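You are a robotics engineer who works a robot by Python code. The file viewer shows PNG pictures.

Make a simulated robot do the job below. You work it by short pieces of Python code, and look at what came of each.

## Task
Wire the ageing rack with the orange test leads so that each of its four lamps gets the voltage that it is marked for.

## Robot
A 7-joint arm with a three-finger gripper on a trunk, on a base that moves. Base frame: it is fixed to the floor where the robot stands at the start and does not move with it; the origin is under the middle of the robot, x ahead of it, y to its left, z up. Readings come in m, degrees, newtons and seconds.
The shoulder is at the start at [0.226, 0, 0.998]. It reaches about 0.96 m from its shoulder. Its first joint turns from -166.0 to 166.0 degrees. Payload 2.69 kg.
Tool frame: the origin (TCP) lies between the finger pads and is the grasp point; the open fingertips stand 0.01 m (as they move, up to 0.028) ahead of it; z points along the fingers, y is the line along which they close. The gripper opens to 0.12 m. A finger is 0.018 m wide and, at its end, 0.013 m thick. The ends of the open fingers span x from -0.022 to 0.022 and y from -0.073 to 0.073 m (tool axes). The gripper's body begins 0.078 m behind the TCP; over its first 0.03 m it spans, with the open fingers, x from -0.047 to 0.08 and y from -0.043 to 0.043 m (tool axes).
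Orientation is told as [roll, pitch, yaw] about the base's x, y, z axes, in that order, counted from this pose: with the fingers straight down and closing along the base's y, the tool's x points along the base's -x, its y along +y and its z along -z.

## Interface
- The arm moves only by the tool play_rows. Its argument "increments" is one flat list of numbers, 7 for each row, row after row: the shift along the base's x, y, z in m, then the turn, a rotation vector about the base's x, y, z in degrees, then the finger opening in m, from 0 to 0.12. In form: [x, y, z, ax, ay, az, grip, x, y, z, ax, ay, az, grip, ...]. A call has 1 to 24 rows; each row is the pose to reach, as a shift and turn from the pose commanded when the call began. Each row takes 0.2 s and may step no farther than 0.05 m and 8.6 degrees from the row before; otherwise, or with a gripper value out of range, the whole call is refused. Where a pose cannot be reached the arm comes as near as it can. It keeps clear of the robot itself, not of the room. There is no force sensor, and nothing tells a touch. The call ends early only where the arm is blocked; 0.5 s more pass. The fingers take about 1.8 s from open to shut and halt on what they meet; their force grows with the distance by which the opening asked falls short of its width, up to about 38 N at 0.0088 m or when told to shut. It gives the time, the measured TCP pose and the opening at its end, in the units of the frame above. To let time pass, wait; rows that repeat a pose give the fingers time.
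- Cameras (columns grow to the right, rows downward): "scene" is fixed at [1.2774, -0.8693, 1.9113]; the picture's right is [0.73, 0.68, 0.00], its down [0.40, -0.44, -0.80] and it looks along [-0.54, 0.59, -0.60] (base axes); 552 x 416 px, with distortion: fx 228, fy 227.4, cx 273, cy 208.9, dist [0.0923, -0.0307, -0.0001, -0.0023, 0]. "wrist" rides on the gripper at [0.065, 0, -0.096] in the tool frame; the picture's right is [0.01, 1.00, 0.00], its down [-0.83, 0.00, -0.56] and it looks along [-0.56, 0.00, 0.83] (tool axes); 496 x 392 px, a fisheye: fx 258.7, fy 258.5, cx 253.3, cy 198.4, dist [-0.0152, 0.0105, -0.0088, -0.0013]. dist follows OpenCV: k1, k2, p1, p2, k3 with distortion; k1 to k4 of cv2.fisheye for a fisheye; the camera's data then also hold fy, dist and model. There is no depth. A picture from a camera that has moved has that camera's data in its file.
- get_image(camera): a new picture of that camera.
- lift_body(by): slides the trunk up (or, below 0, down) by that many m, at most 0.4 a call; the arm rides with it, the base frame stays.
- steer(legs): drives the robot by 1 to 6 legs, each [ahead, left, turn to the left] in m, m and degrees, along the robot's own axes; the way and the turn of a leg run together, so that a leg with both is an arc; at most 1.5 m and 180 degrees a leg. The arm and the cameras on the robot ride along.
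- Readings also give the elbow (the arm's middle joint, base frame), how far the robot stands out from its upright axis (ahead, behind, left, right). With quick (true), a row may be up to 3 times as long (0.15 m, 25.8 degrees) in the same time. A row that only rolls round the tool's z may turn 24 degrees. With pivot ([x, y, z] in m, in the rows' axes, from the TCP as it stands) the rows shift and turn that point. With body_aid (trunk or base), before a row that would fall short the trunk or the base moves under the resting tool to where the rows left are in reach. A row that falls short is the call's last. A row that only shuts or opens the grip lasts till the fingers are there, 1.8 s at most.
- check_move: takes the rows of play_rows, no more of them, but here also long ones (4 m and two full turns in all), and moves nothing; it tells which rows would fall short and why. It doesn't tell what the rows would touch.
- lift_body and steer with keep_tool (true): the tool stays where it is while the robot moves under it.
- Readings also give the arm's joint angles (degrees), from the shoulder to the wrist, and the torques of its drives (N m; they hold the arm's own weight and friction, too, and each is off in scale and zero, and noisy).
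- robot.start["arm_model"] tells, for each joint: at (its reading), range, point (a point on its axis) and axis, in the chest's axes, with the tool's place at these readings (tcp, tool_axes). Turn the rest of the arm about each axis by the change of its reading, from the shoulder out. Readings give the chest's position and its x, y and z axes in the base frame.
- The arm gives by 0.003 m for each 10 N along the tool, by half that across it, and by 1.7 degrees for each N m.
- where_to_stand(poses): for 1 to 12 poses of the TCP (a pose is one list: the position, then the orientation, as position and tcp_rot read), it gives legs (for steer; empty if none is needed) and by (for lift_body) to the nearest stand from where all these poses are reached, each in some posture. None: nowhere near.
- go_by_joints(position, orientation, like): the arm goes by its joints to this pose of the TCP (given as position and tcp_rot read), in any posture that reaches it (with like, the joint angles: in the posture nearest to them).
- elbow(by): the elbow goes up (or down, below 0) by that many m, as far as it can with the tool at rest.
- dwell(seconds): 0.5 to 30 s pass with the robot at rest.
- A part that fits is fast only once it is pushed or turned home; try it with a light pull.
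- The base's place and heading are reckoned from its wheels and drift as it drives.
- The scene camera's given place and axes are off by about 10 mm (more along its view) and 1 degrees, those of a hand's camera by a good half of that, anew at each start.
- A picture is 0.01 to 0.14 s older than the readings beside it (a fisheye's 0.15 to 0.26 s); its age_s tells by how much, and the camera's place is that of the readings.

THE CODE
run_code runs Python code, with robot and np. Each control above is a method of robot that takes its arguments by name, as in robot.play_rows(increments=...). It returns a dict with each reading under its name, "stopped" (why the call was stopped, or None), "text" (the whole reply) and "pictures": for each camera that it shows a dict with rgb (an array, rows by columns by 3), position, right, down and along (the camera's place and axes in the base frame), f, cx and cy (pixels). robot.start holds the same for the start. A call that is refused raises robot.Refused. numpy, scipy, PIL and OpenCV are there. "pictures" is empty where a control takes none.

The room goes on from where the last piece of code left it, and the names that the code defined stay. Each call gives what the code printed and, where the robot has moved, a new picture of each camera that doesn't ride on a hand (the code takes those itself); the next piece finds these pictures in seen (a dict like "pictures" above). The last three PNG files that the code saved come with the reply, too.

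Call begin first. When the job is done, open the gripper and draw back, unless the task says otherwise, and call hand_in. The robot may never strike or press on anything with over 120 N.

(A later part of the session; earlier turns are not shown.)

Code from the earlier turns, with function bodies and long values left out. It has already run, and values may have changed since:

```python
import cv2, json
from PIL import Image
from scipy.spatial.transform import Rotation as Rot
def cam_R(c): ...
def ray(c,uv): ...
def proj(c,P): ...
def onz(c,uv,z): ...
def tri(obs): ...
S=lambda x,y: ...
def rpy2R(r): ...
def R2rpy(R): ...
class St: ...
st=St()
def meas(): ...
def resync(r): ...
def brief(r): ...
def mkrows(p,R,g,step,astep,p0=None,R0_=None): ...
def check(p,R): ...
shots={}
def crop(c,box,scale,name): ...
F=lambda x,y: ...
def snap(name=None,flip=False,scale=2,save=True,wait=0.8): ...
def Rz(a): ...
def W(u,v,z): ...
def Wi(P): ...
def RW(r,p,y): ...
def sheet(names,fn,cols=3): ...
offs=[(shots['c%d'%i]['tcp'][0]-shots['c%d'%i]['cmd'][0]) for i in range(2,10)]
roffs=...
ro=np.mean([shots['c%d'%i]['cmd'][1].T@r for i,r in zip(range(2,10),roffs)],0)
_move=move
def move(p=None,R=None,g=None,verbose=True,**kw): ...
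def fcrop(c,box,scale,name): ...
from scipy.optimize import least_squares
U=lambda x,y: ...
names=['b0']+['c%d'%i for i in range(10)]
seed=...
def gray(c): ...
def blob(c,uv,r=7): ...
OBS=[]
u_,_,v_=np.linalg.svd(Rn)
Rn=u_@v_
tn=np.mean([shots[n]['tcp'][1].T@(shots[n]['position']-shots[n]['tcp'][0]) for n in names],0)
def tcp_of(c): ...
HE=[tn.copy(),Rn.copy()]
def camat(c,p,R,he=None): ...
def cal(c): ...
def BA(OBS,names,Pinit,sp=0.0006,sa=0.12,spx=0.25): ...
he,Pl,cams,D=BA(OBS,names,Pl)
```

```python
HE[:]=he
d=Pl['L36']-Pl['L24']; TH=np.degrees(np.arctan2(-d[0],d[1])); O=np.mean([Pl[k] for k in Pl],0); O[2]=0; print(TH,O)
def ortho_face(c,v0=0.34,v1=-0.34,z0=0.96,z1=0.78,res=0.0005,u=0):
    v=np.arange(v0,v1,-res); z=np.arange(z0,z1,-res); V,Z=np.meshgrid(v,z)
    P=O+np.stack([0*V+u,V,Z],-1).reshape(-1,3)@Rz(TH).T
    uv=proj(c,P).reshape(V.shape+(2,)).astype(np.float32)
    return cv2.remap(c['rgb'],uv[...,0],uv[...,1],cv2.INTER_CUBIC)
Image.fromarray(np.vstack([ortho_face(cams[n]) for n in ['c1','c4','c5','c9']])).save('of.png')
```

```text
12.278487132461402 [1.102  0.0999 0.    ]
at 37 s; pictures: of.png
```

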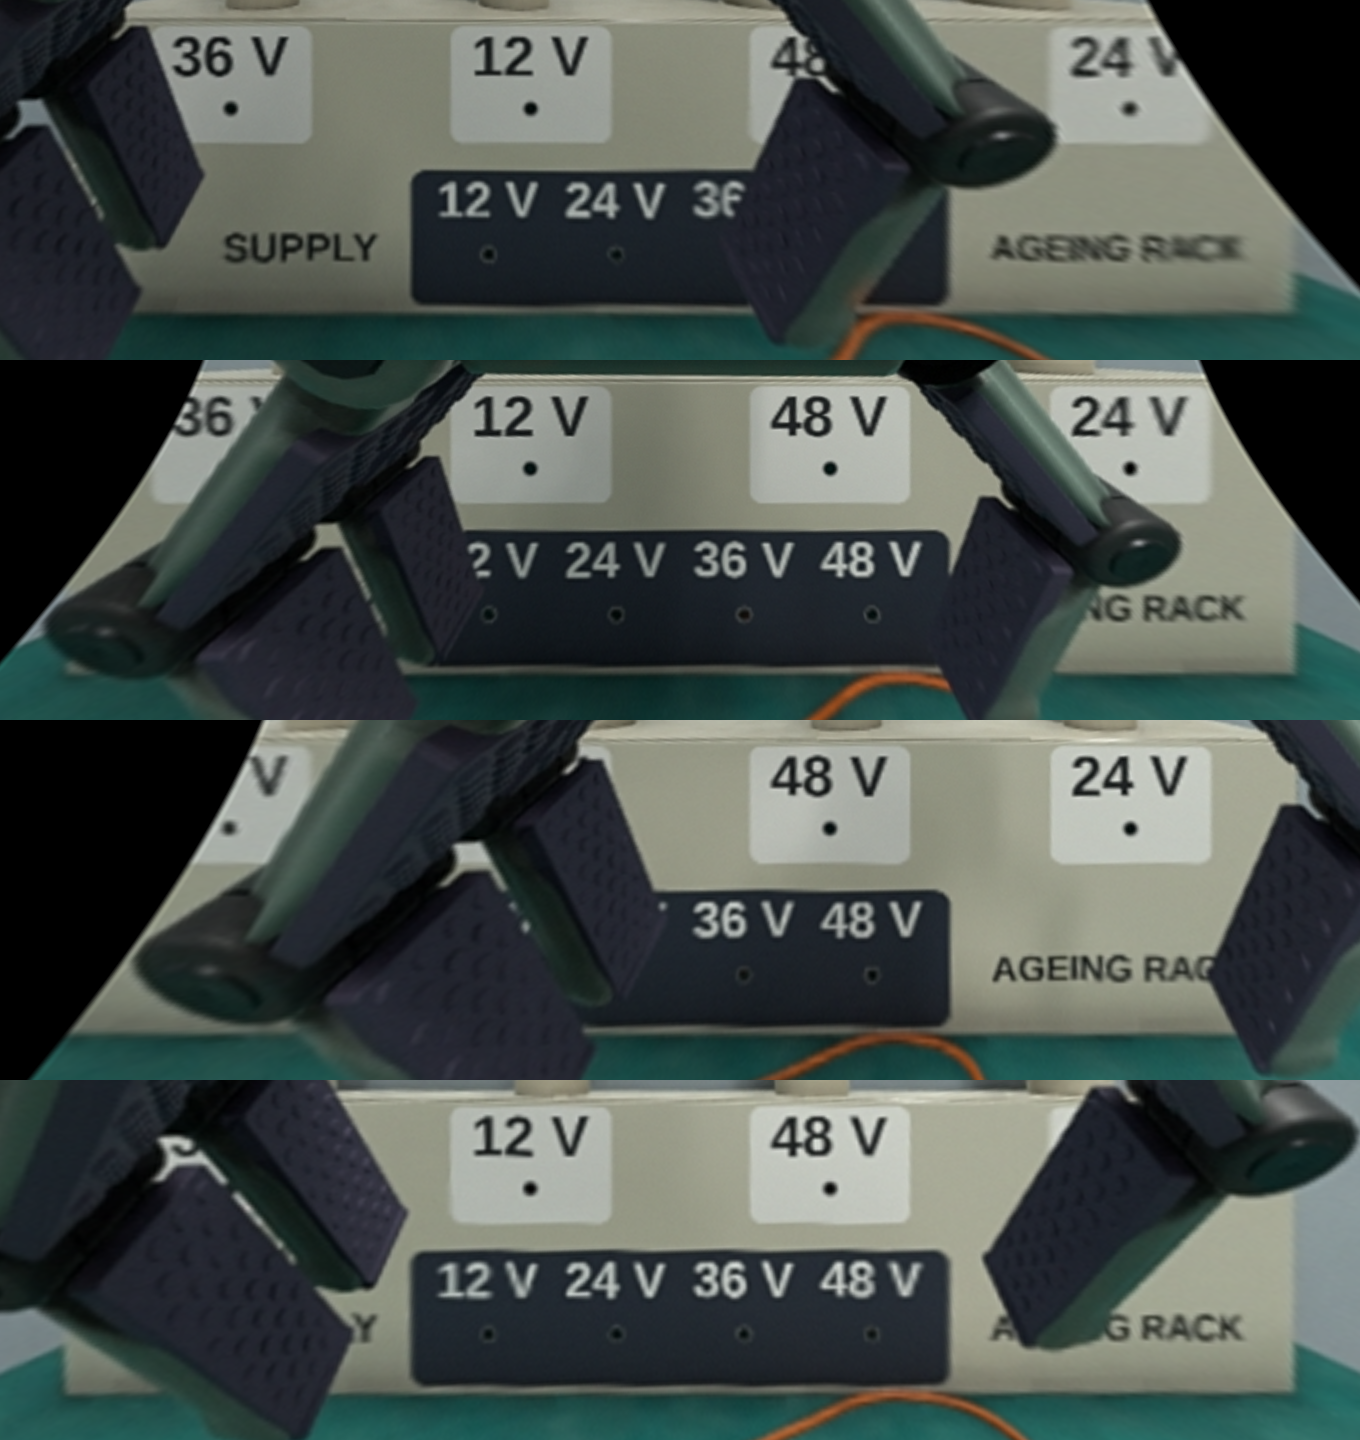

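```python
move(W(-0.2,0,0.95),RW(0,-15,0),g=0.04)
move(g=0.04,verbose=False)
c=snap('f40',flip=True,wait=1.5); print(st.last['opening'])
move(g=0.012); c=snap('f12',flip=True,wait=1.5); print(st.last['opening'])
move(g=0.0); c=snap('f0',flip=True,wait=1.5); print(st.last['opening'])
```

```text
t 38.4 pos [0.9077, 0.0577, 0.9493] rot [-0.1, -14.8, 12.2] open 0.0401 stop None q [-62.6, 105.6, 67.6, 120.8, 78.5, 94.0, 115.0]
0.0401
t 40.9 pos [0.9077, 0.0577, 0.9491] rot [-0.1, -14.9, 12.2] open 0.0119 stop None q [-62.6, 105.6, 67.6, 120.9, 78.6, 94.0, 114.9]
0.0119
t 43.0 pos [0.9077, 0.0577, 0.9491] rot [-0.1, -14.9, 12.2] open 0.0002 stop None q [-62.6, 105.6, 67.6, 120.9, 78.6, 94.0, 114.9]
0.0002
at 45 s; pictures: scene, f40.png, f12.png, f0.png
```

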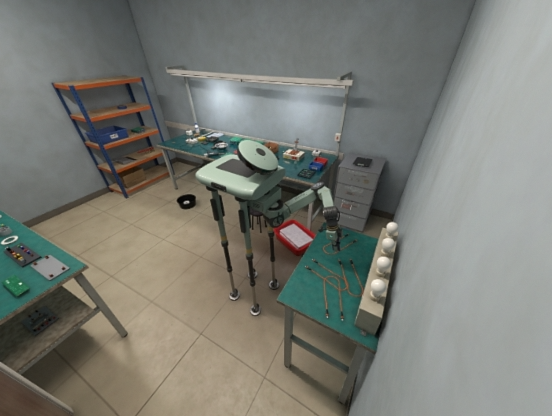

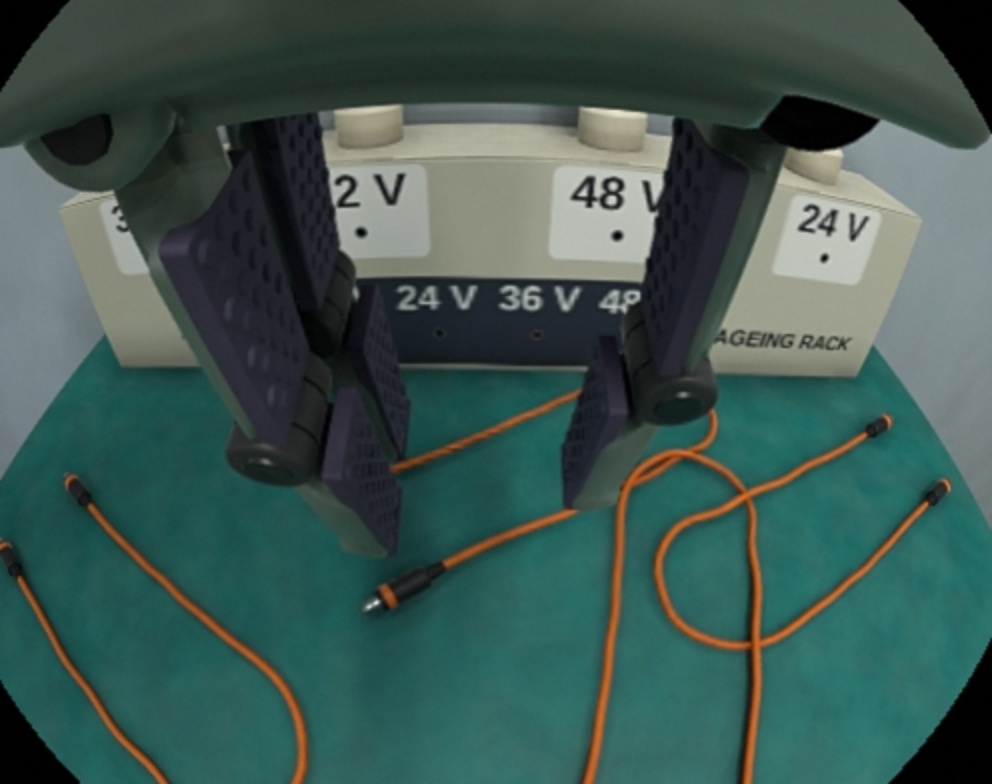

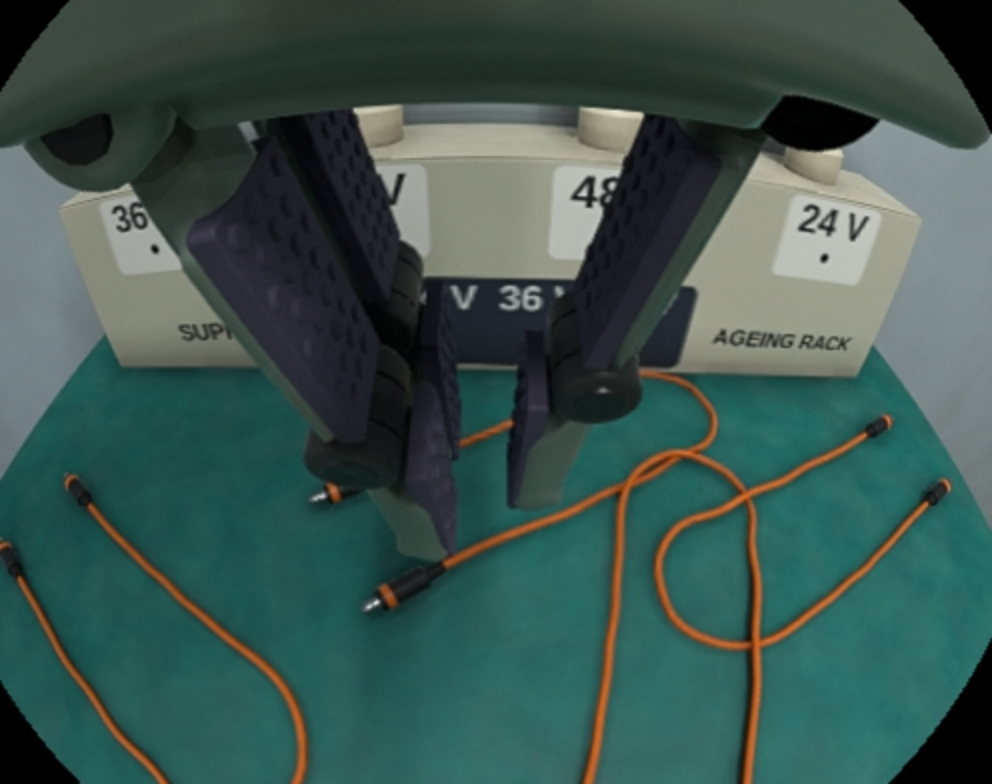

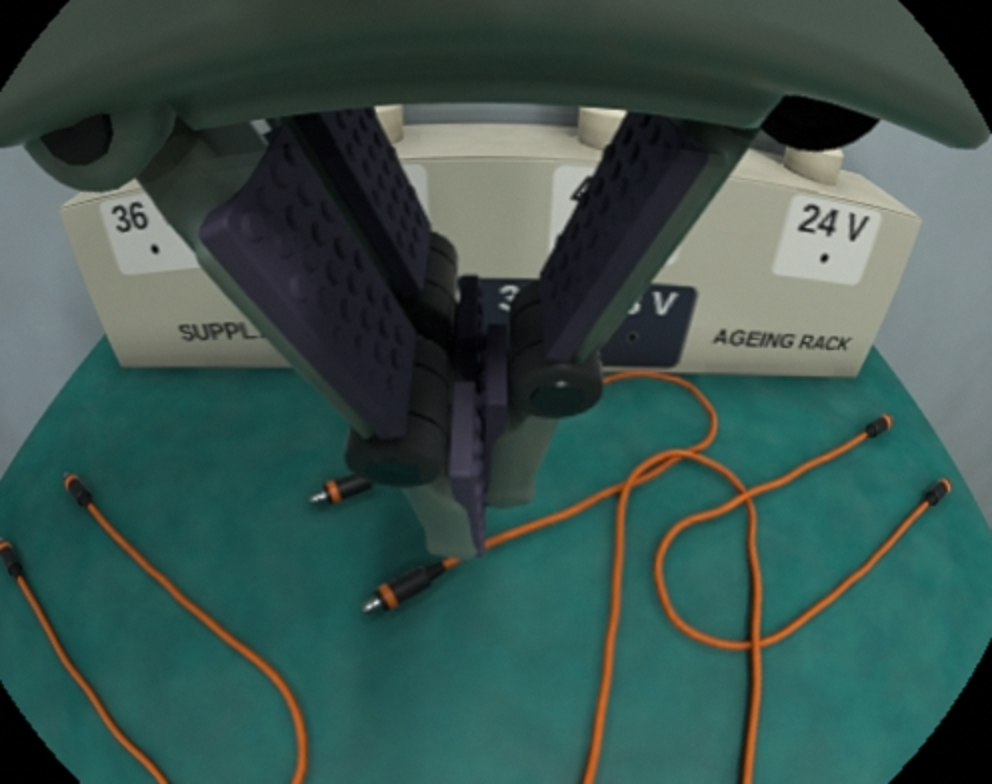

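```python
def toolcam(c=None): return camat(c or shots['f12'],np.zeros(3),np.eye(3))
tc=toolcam()
def onplane(c,uv,p0,n):
    d=ray(c,uv); n=np.array(n,float); return c['position']+d*(((np.array(p0)-c['position'])@n)/(d@n))[...,None]
for nm,uv,x in [('f12 rear',(452,557),0.022),('f12 single',(510,507),0.009),('f40 rear',(396,556),0.022),('f40 single',(565,509),0.009),('f120 rear',(216,518),0.022),('f120 single',(738,475),0.009),('f120 front finger rear corner',(240,421),-0.004)]:
    print(nm,onplane(tc,F(*uv),[x,0,0],[1,0,0]))
fcrop(shots['f12'],(170,130,320,300),6,'z1')
move(g=0.12,verbose=False)
for i,q in enumerate([(-0.22,0.05,0.98,0,0,60),(-0.22,0.0,0.95,0,0,120),(-0.16,-0.02,0.97,0,0,180)]):
    print(check(W(*q[:3]),RW(*q[3:])))
    move(W(*q[:3]),RW(*q[3:])); snap('d%d'%i,save=False)
sheet(['d0','d1','d2'],'sh1.png')
```

```text
f12 rear [0.022  0.0066 0.0232]
f12 single [ 0.009  -0.0068  0.0236]
f40 rear [0.022  0.02   0.0244]
f40 single [ 0.009  -0.0204  0.0251]
f120 rear [0.022  0.0587 0.0061]
f120 single [ 0.009  -0.0592  0.0069]
f120 front finger rear corner [-0.004   0.0597  0.0076]
every row is in reach
t 49.0 pos [0.8776, 0.1014, 0.9796] rot [-0.2, 0.1, 72.2] open 0.1201 stop None q [-67.3, 112.8, 69.9, 110.2, 61.3, 99.1, 67.5]
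every row is in reach
t 52.3 pos [0.8885, 0.0531, 0.9506] rot [-0.2, 0.0, 132.3] open 0.1201 stop None q [-60.8, 112.4, 73.4, 112.8, 63.1, 95.5, 0.2]
every row is in reach
t 55.7 pos [0.9506, 0.0453, 0.9686] rot [0.0, -0.1, -167.8] open 0.1201 stop None q [-51.2, 113.0, 76.6, 98.8, 64.9, 98.7, -55.4]
at 56 s; pictures: scene, z1.png, sh1.png
```

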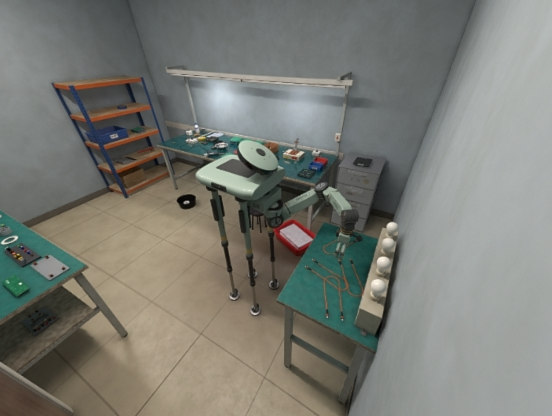

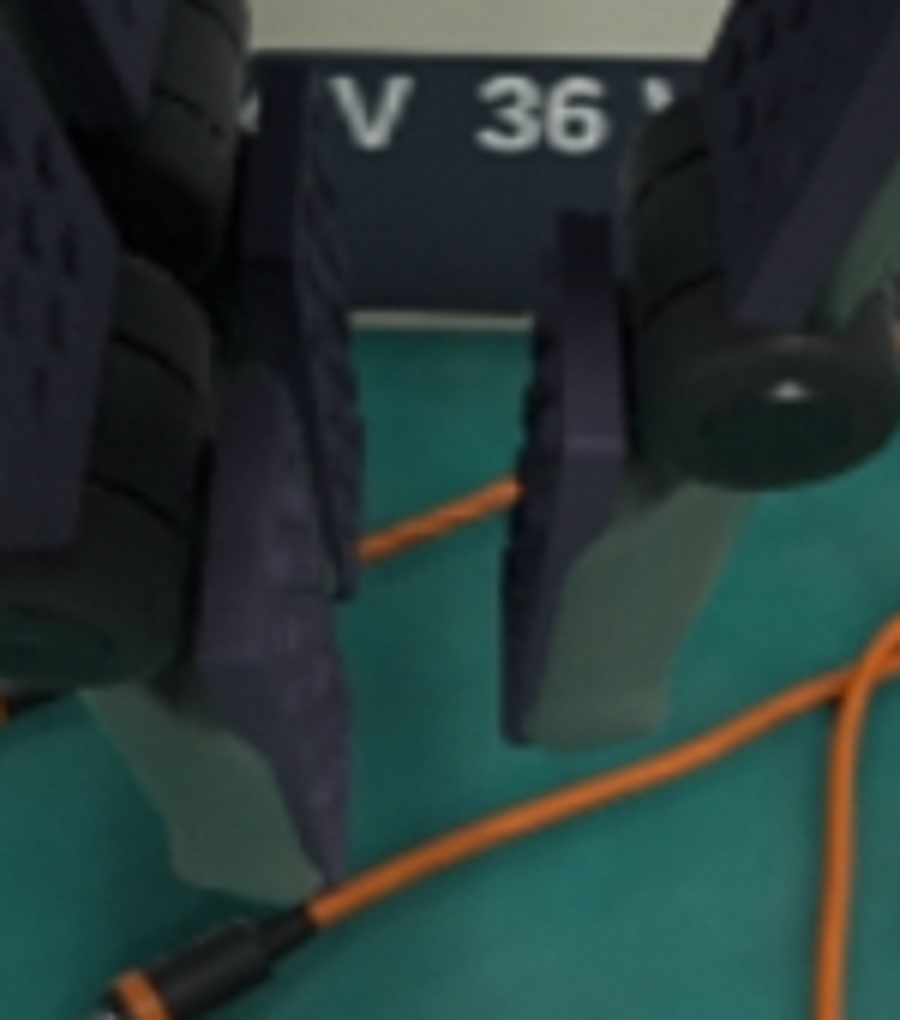

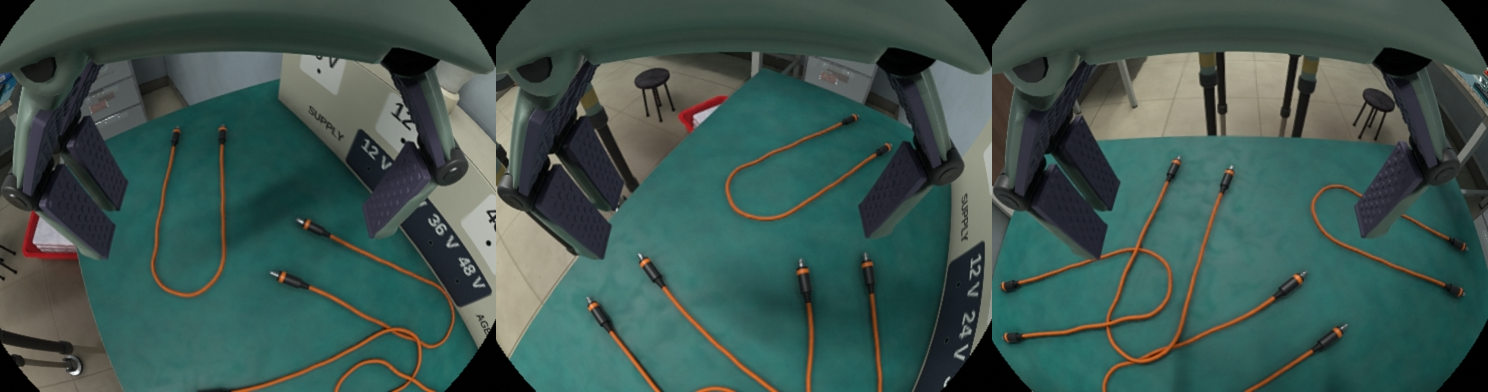

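```python
ZT=0.8035
def ortho_top(c,z=0.808,u0=0.02,u1=-0.42,v0=0.42,v1=-0.42,res=0.001):
    u=np.arange(u0,u1,-res); v=np.arange(v0,v1,-res); V,Uu=np.meshgrid(v,u)
    P=O+np.stack([Uu,V,0*V+z],-1).reshape(-1,3)@Rz(TH).T
    uv=proj(c,P).reshape(V.shape+(2,)).astype(np.float32)
    return cv2.remap(c['rgb'],uv[...,0],uv[...,1],cv2.INTER_CUBIC)
ims=[ortho_top(cal(shots[n])) for n in ['b0','d0','d1','d2']]
Image.fromarray(np.vstack([np.hstack(ims[:2]),np.hstack(ims[2:])])).save('ot.png')
def orangeness(im):
    im=im.astype(np.float32); return np.clip((im[...,0]-im[...,2]-20)/80,0,1)
ov=np.stack([orangeness(ortho_top(cal(shots[n]),res=0.0005)) for n in ['b0','d1','d2']],-1)
Image.fromarray((ov*255).astype(np.uint8)).save('ov.png')
```

```text
at 56 s; pictures: ot.png, ov.png
```

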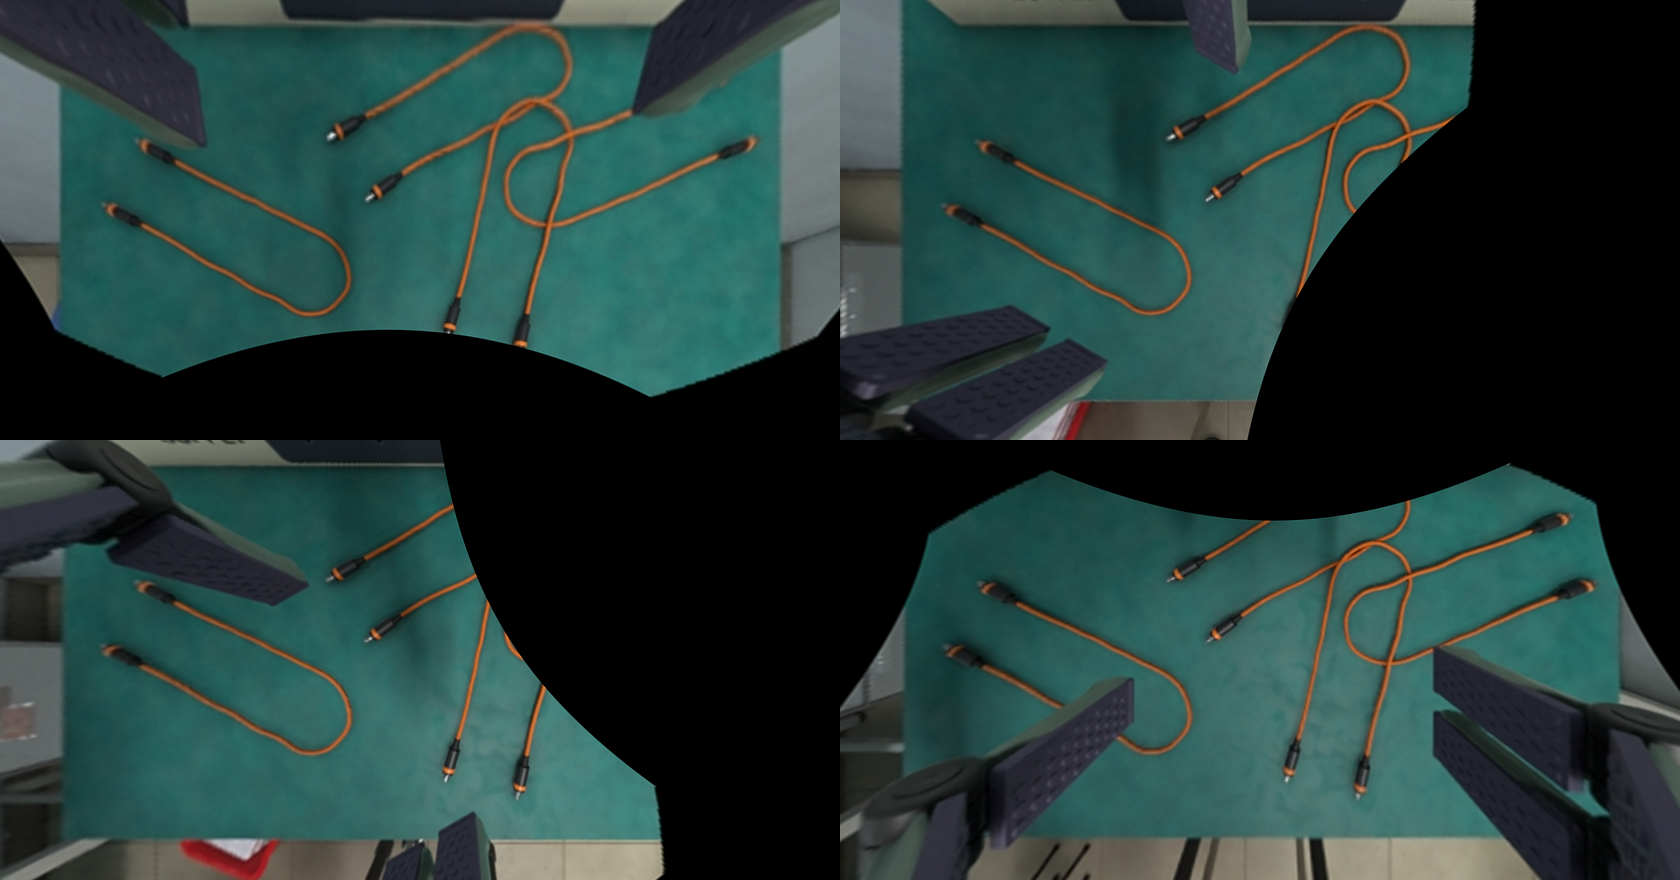

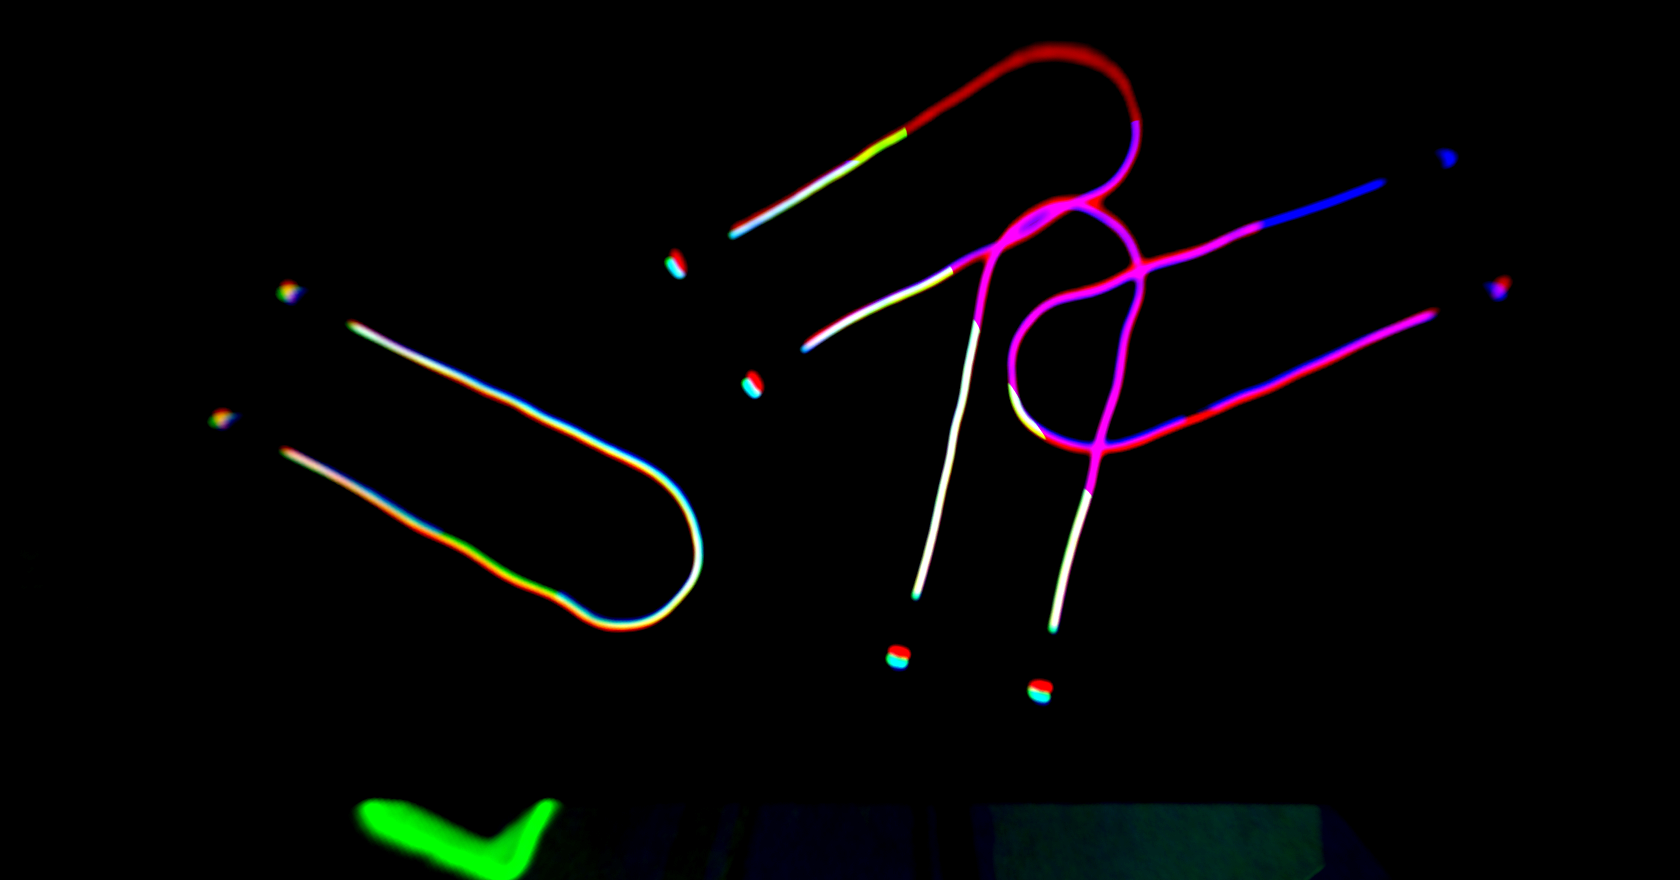

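```python
move(W(-0.17,0.0,0.92),RW(0,15,120)); snap('e0',save=False)
move(W(-0.19,0.06,0.89),RW(0,15,30)); snap('e1',save=False)
move(W(-0.12,-0.10,0.92),RW(0,10,0)); snap('e2',flip=True)
sheet(['e0','e1'],'sh1.png',2)
```

```text
t 59.1 pos [0.936, 0.0646, 0.9193] rot [-0.2, 15.1, 132.3] open 0.1201 stop None q [-61.8, 95.1, 69.3, 112.6, 76.2, 91.8, 3.2]
t 63.5 pos [0.9031, 0.1185, 0.8892] rot [-0.3, 15.4, 42.1] open 0.1201 stop None q [-61.9, 102.4, 81.0, 100.5, 61.1, 100.1, 104.6]
t 66.0 pos [1.0037, -0.0225, 0.9197] rot [-0.1, 10.1, 12.0] open 0.1201 stop None q [-32.5, 105.4, 83.1, 82.3, 67.0, 104.3, 123.6]
at 67 s; pictures: scene, e2.png, sh1.png
```

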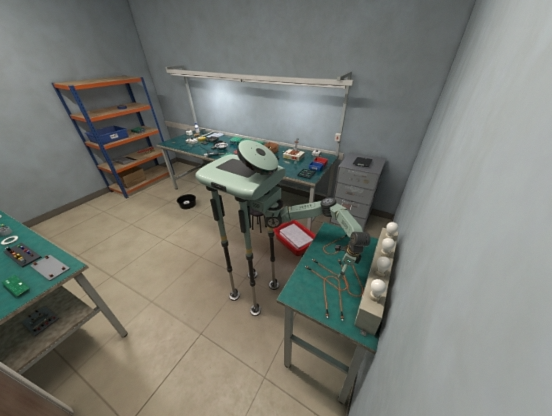

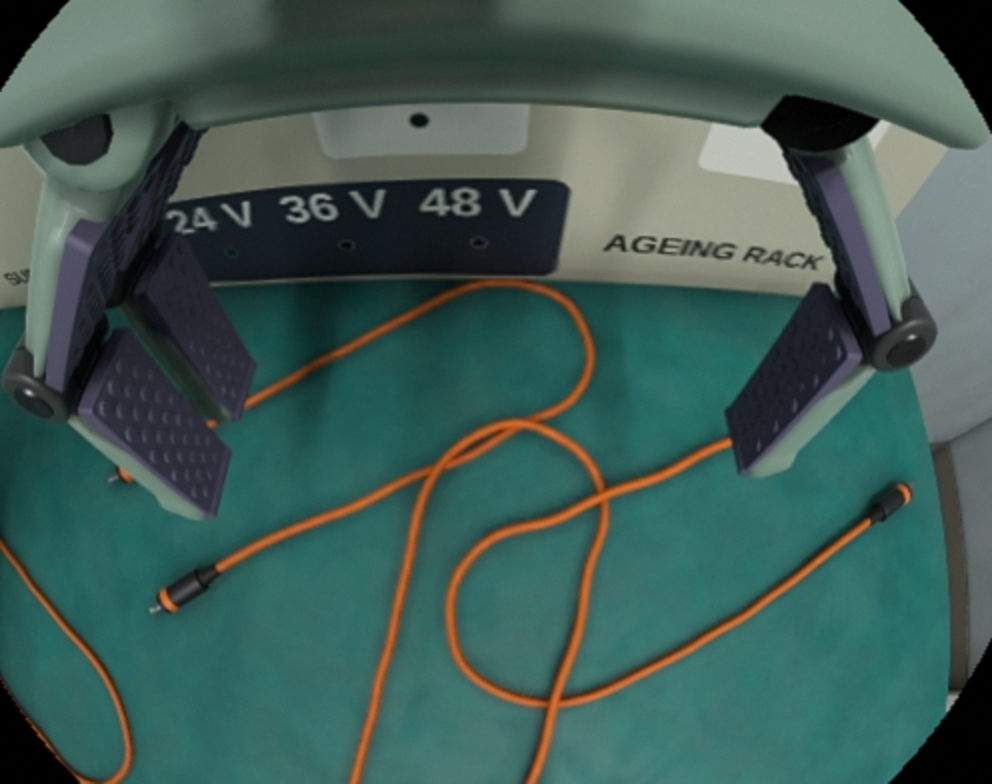

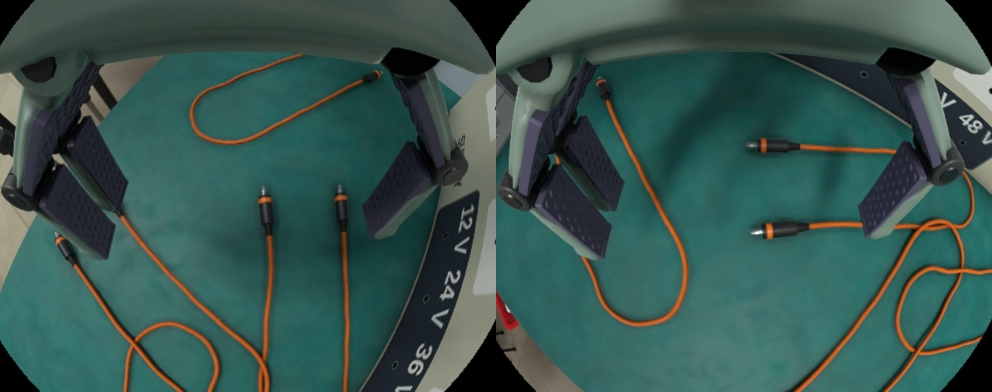

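```python
def ortho_plane(c,P,ex,ey,wx,wy,res):
    # image right = ex, image up = ey, centred at P
    a=np.arange(-wx,wx,res)+res/2; b=-(np.arange(-wy,wy,res)+res/2); A,B=np.meshgrid(a,b)
    Q=np.array(P)+A[...,None]*ex+B[...,None]*ey
    uv=proj(c,Q.reshape(-1,3)).reshape(A.shape+(2,)).astype(np.float32)
    return cv2.remap(c['rgb'],uv[...,0],uv[...,1],cv2.INTER_CUBIC)
def dirW(a): return Rz(TH+a)@np.array([1.,0,0])
ims=[]
for n in ['e1','e0']:
    im=ortho_plane(cal(shots[n]),W(-0.168,0.037,0.809),dirW(122),dirW(212),0.04,0.015,0.00005).copy()
    for i in range(0,1600,100): cv2.line(im,(i,0),(i,30),(255,255,0),1)
    ims.append(im)
Image.fromarray(np.vstack(ims)).save('z1.png')
fcrop(shots['e2'],(190,190,330,370),6,'z2')
```

```text
at 67 s; pictures: z1.png, z2.png
```

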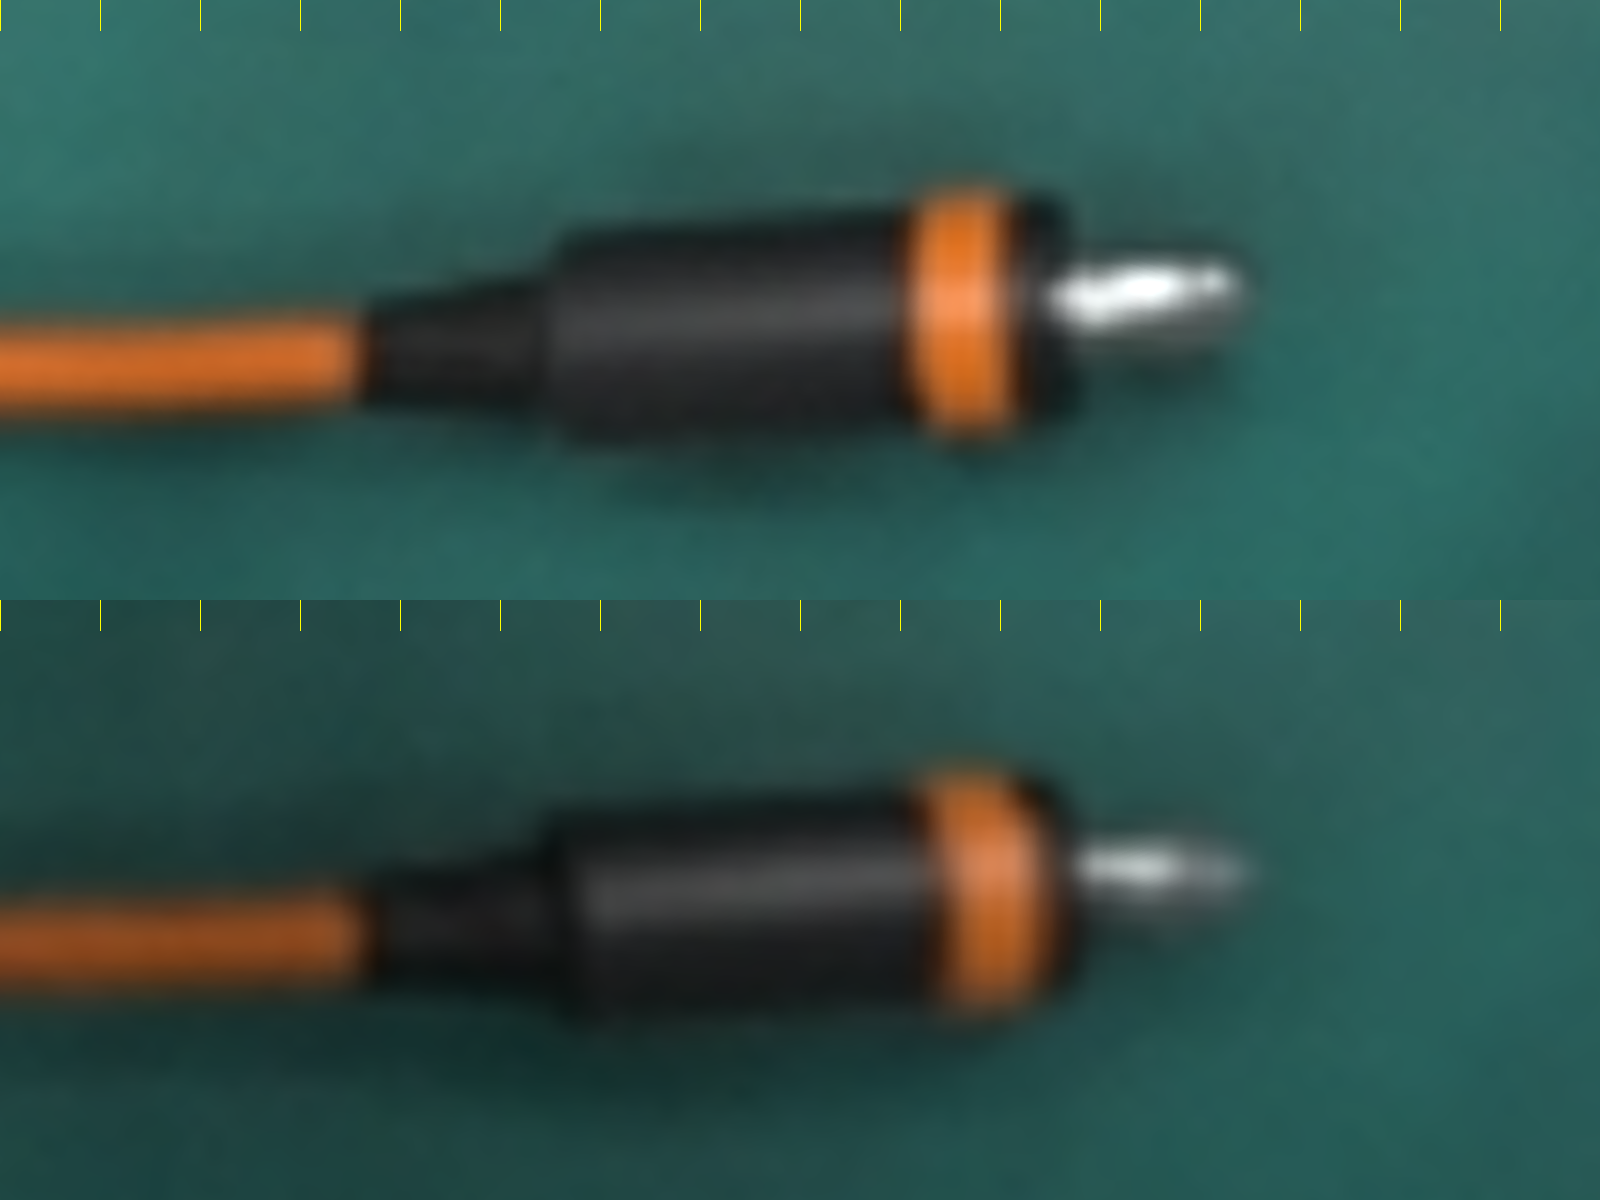

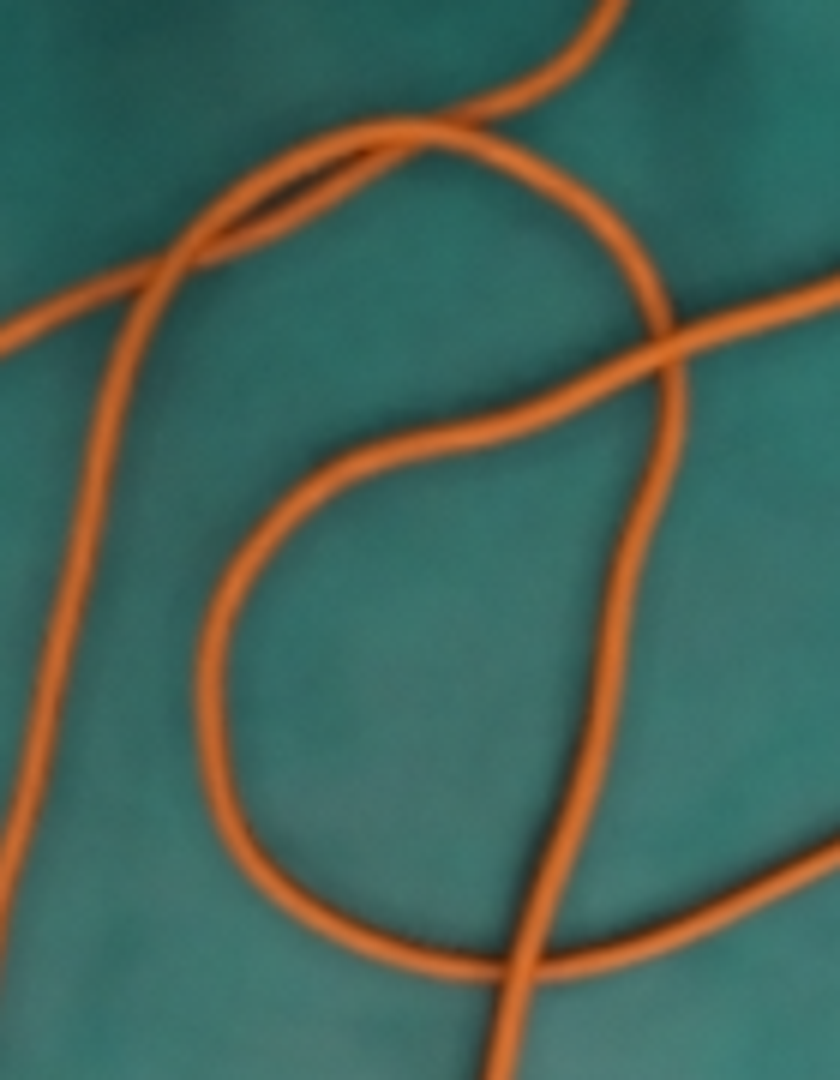

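```python
import time
# parts: (s0,s1,radius,class)  class 1 pin, 2 black, 3 orange
PARTS=[(0,0.0093,0.00265,1),(-0.026,0,0.0055,2),(-0.008,-0.003,0.0058,3),(-0.0307,-0.026,0.0034,2),(-0.0355,-0.0307,0.0029,2),(-0.046,-0.0355,0.00225,3)]
def raycast(o,D,P,a,parts=None):
    w=o-P; ws=w@a; ds=D@a; wp=w-ws*a; Dp=D-ds[:,None]*a
    A=(Dp*Dp).sum(1); B=Dp@wp; ww=wp@wp
    best=np.full(len(D),np.inf); cls=np.zeros(len(D),int); dss=np.where(abs(ds)<1e-9,1e-9,ds)
    for s0,s1,r,k in (parts or PARTS):
        disc=B*B-A*(ww-r*r); ok=disc>0; q=np.sqrt(np.maximum(disc,0))
        t0=(-B-q)/A; t1=(-B+q)/A; ta=(s0-ws)/dss; tb=(s1-ws)/dss
        lo=np.maximum(t0,np.minimum(ta,tb)); hi=np.minimum(t1,np.maximum(ta,tb))
        hit=ok&(lo<hi)&(lo<best); best[hit]=lo[hit]; cls[hit]=k
    return cls
class ROI:
    def __init__(s,c,P,a,ss=4,m=5,s0=-0.040,s1=0.012):
        s.c=c; pts=np.array([P+a*t for t in np.linspace(s0,s1,12)]); uv=proj(c,pts)
        rad=0.006/np.linalg.norm(P-c['position'])*260+m
        s.x0,s.y0=np.maximum(np.floor(uv.min(0)-rad),0).astype(int); s.x1,s.y1=np.minimum(np.ceil(uv.max(0)+rad),[496,392]).astype(int)
        xs=s.x0-0.5+(np.arange((s.x1-s.x0)*ss)+0.5)/ss; ys=s.y0-0.5+(np.arange((s.y1-s.y0)*ss)+0.5)/ss
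        X,Y=np.meshgrid(xs,ys); s.D=ray(c,np.c_[X.ravel(),Y.ravel()]); s.sh=X.shape; s.ss=ss
        s.im=c['rgb'][s.y0:s.y1,s.x0:s.x1].astype(np.float32)
        mk=np.zeros(s.im.shape[:2],np.uint8)
        u2=proj(c,np.array([P+a*(s0+0.007),P+a*(s1-0.007)]))-[s.x0,s.y0]
        cv2.line(mk,tuple(np.round(u2[0]).astype(int)),tuple(np.round(u2[1]).astype(int)),1,int(2*rad)); s.mask=mk>0
    def cover(s,P,a,sig=0.8,parts=None):
        cls=raycast(s.c['position'],s.D,P,a,parts).reshape(s.sh); out=[]
        for k in range(4):
            m=(cls==k).astype(np.float32); m=cv2.GaussianBlur(m,(0,0),sig*s.ss)
            out.append(cv2.resize(m,(s.x1-s.x0,s.y1-s.y0),interpolation=cv2.INTER_AREA))
        return np.stack(out,-1)
    def resid(s,P,a):
        C=s.cover(P,a)[s.mask]; im=s.im[s.mask]
        Y=np.c_[im[:,0]-im[:,2],1.5*(im[:,1]-im[:,0]),0.5*np.minimum(im.mean(1),110)]
        co=np.linalg.lstsq(C,Y,rcond=None)[0]
        return (C@co-Y).ravel()
def axisW(yaw,pitch=0): return Rz(TH+yaw)@np.array([np.cos(np.radians(pitch)),0,np.sin(np.radians(pitch))])
def gn(f,x,h,it=10):
    x=np.array(x,float); h=np.array(h,float)
    for i in range(it):
        r=f(x); J=np.stack([(f(x+np.eye(len(x))[j]*h[j])-f(x-np.eye(len(x))[j]*h[j]))/2 for j in range(len(x))],1)
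        dx=-np.linalg.lstsq(J,r,rcond=None)[0]; dx*=min(1,8/abs(dx).max()); x=x+dx*h
        if abs(dx).max()<0.1: break
    return x,np.sqrt(np.mean(f(x)**2))
def fitplug(cs,u,v,yaw,z=0.809,pitch=0,free=False):
    x=np.array([u,v,yaw,z,pitch]); h=np.array([2e-4,2e-4,0.6,2e-4,0.6]); n=5 if free else 3
    for rep in range(2):
        rois=[ROI(c,W(x[0],x[1],x[3]),axisW(x[2],x[4]),m=6 if rep==0 else 3) for c in cs]
        def f(y):
            y=np.r_[y,x[n:]]; return np.concatenate([r.resid(W(y[0],y[1],y[3]),axisW(y[2],y[4])) for r in rois])
        y,e=gn(f,x[:n],h[:n]); x[:n]=y
    return x,e
def overlay(c,P,a,sc=10,m=14,extra=()):
    r=ROI(c,P,a,ss=sc,m=m); cls=raycast(c['position'],r.D,P,a).reshape(r.sh)
    im=cv2.resize(r.im.astype(np.uint8),(r.sh[1],r.sh[0]),interpolation=cv2.INTER_CUBIC)
    im=(255*(im/255.)**0.75).astype(np.uint8); raw=im.copy()
    e=(cls!=np.roll(cls,1,0))|(cls!=np.roll(cls,1,1)); im[e]=(255,255,0)
    for pts,col in extra:
        for q in np.atleast_2d(proj(c,pts)):
            cv2.circle(im,tuple(np.round((q-[r.x0,r.y0]+0.5)*sc-0.5).astype(int)),1,col,-1)
    return np.hstack([raw[::-1,::-1],im[::-1,::-1]])
def saveims(ims,fn,vert=False):
    if vert:
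        w_=max(i.shape[1] for i in ims); Image.fromarray(np.vstack([np.pad(i,((0,4),(0,w_-i.shape[1]),(0,0))) for i in ims])).save(fn)
    else:
        h_=max(i.shape[0] for i in ims); Image.fromarray(np.hstack([np.pad(i,((0,h_-i.shape[0]),(0,4),(0,0))) for i in ims])).save(fn)
t0=time.time()
for n in ['e0','e1','e2','c0','c1','c4','c9','d0','d1','d2']:
    print(n,'B2',*fitplug([cal(shots[n])],-0.176,0.048,125), 'B1',*fitplug([cal(shots[n])],-0.114,0.086,123))
cs=[cal(shots[n]) for n in ['e0','e1','c0','c1','c4','c9','d0','d1','d2']]
xB2,e=fitplug(cs,-0.176,0.048,125,free=True); print(xB2,e)
xB1,e=fitplug(cs,-0.114,0.086,123,free=True); print(xB1,e,time.time()-t0)
saveims([overlay(c,W(xB1[0],xB1[1],xB1[3]),axisW(xB1[2],xB1[4]),sc=8) for c in cs[:2]+cs[4:5]],'z1.png',True)
```

```text
e0 B2 [ -0.1758   0.0479 126.1043   0.809    0.    ] 8.641835 B1 [ -0.1157   0.086  119.9294   0.809    0.    ] 6.8266435
e1 B2 [ -0.1753   0.0491 126.1582   0.809    0.    ] 8.749567 B1 [ -0.1153   0.0871 119.9141   0.809    0.    ] 7.372013
e2 B2 [ -0.1748   0.047  126.1479   0.809    0.    ] 8.571142 B1 [ -0.1175   0.0845 134.227    0.809    0.    ] 18.840519
c0 B2 [ -0.1761   0.0488 125.701    0.809    0.    ] 6.136691 B1 [ -0.1162   0.0866 119.4636   0.809    0.    ] 7.2948146
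c1 B2 [ -0.1754   0.0498 126.0831   0.809    0.    ] 9.427381 B1 [ -0.1157   0.0876 119.9116   0.809    0.    ] 6.68
c4 B2 [ -0.174    0.0479 125.3614   0.809    0.    ] 6.254951 B1 [ -0.1148   0.0858 119.9533   0.809    0.    ] 7.5328503
c9 B2 [ -0.1766   0.0478 126.0778   0.809    0.    ] 7.894975 B1 [ -0.117    0.0858 119.956    0.809    0.    ] 9.536379
d0 B2 [ -0.1757   0.0479 126.1782   0.809    0.    ] 6.197136 B1 [ -0.1155   0.0861 120.0609   0.809    0.    ] 5.666166
d1 B2 [ -0.1765   0.0478 126.1385   0.809    0.    ] 10.177595 B1 [ -0.1165   0.086  119.8994   0.809    0.    ] 7.299626
d2 B2 [ -0.176    0.0474 126.4392   0.809    0.    ] 9.61823 B1 [ -0.1161   0.0853 120.309    0.809    0.    ] 7.708697
[ -0.1754   0.0486 126.175    0.8073  -0.3746] 11.363888
[ -0.1147   0.0868 119.2152   0.8072  -1.259 ] 10.316372 35.50487971305847
at 67 s; pictures: z1.png
```

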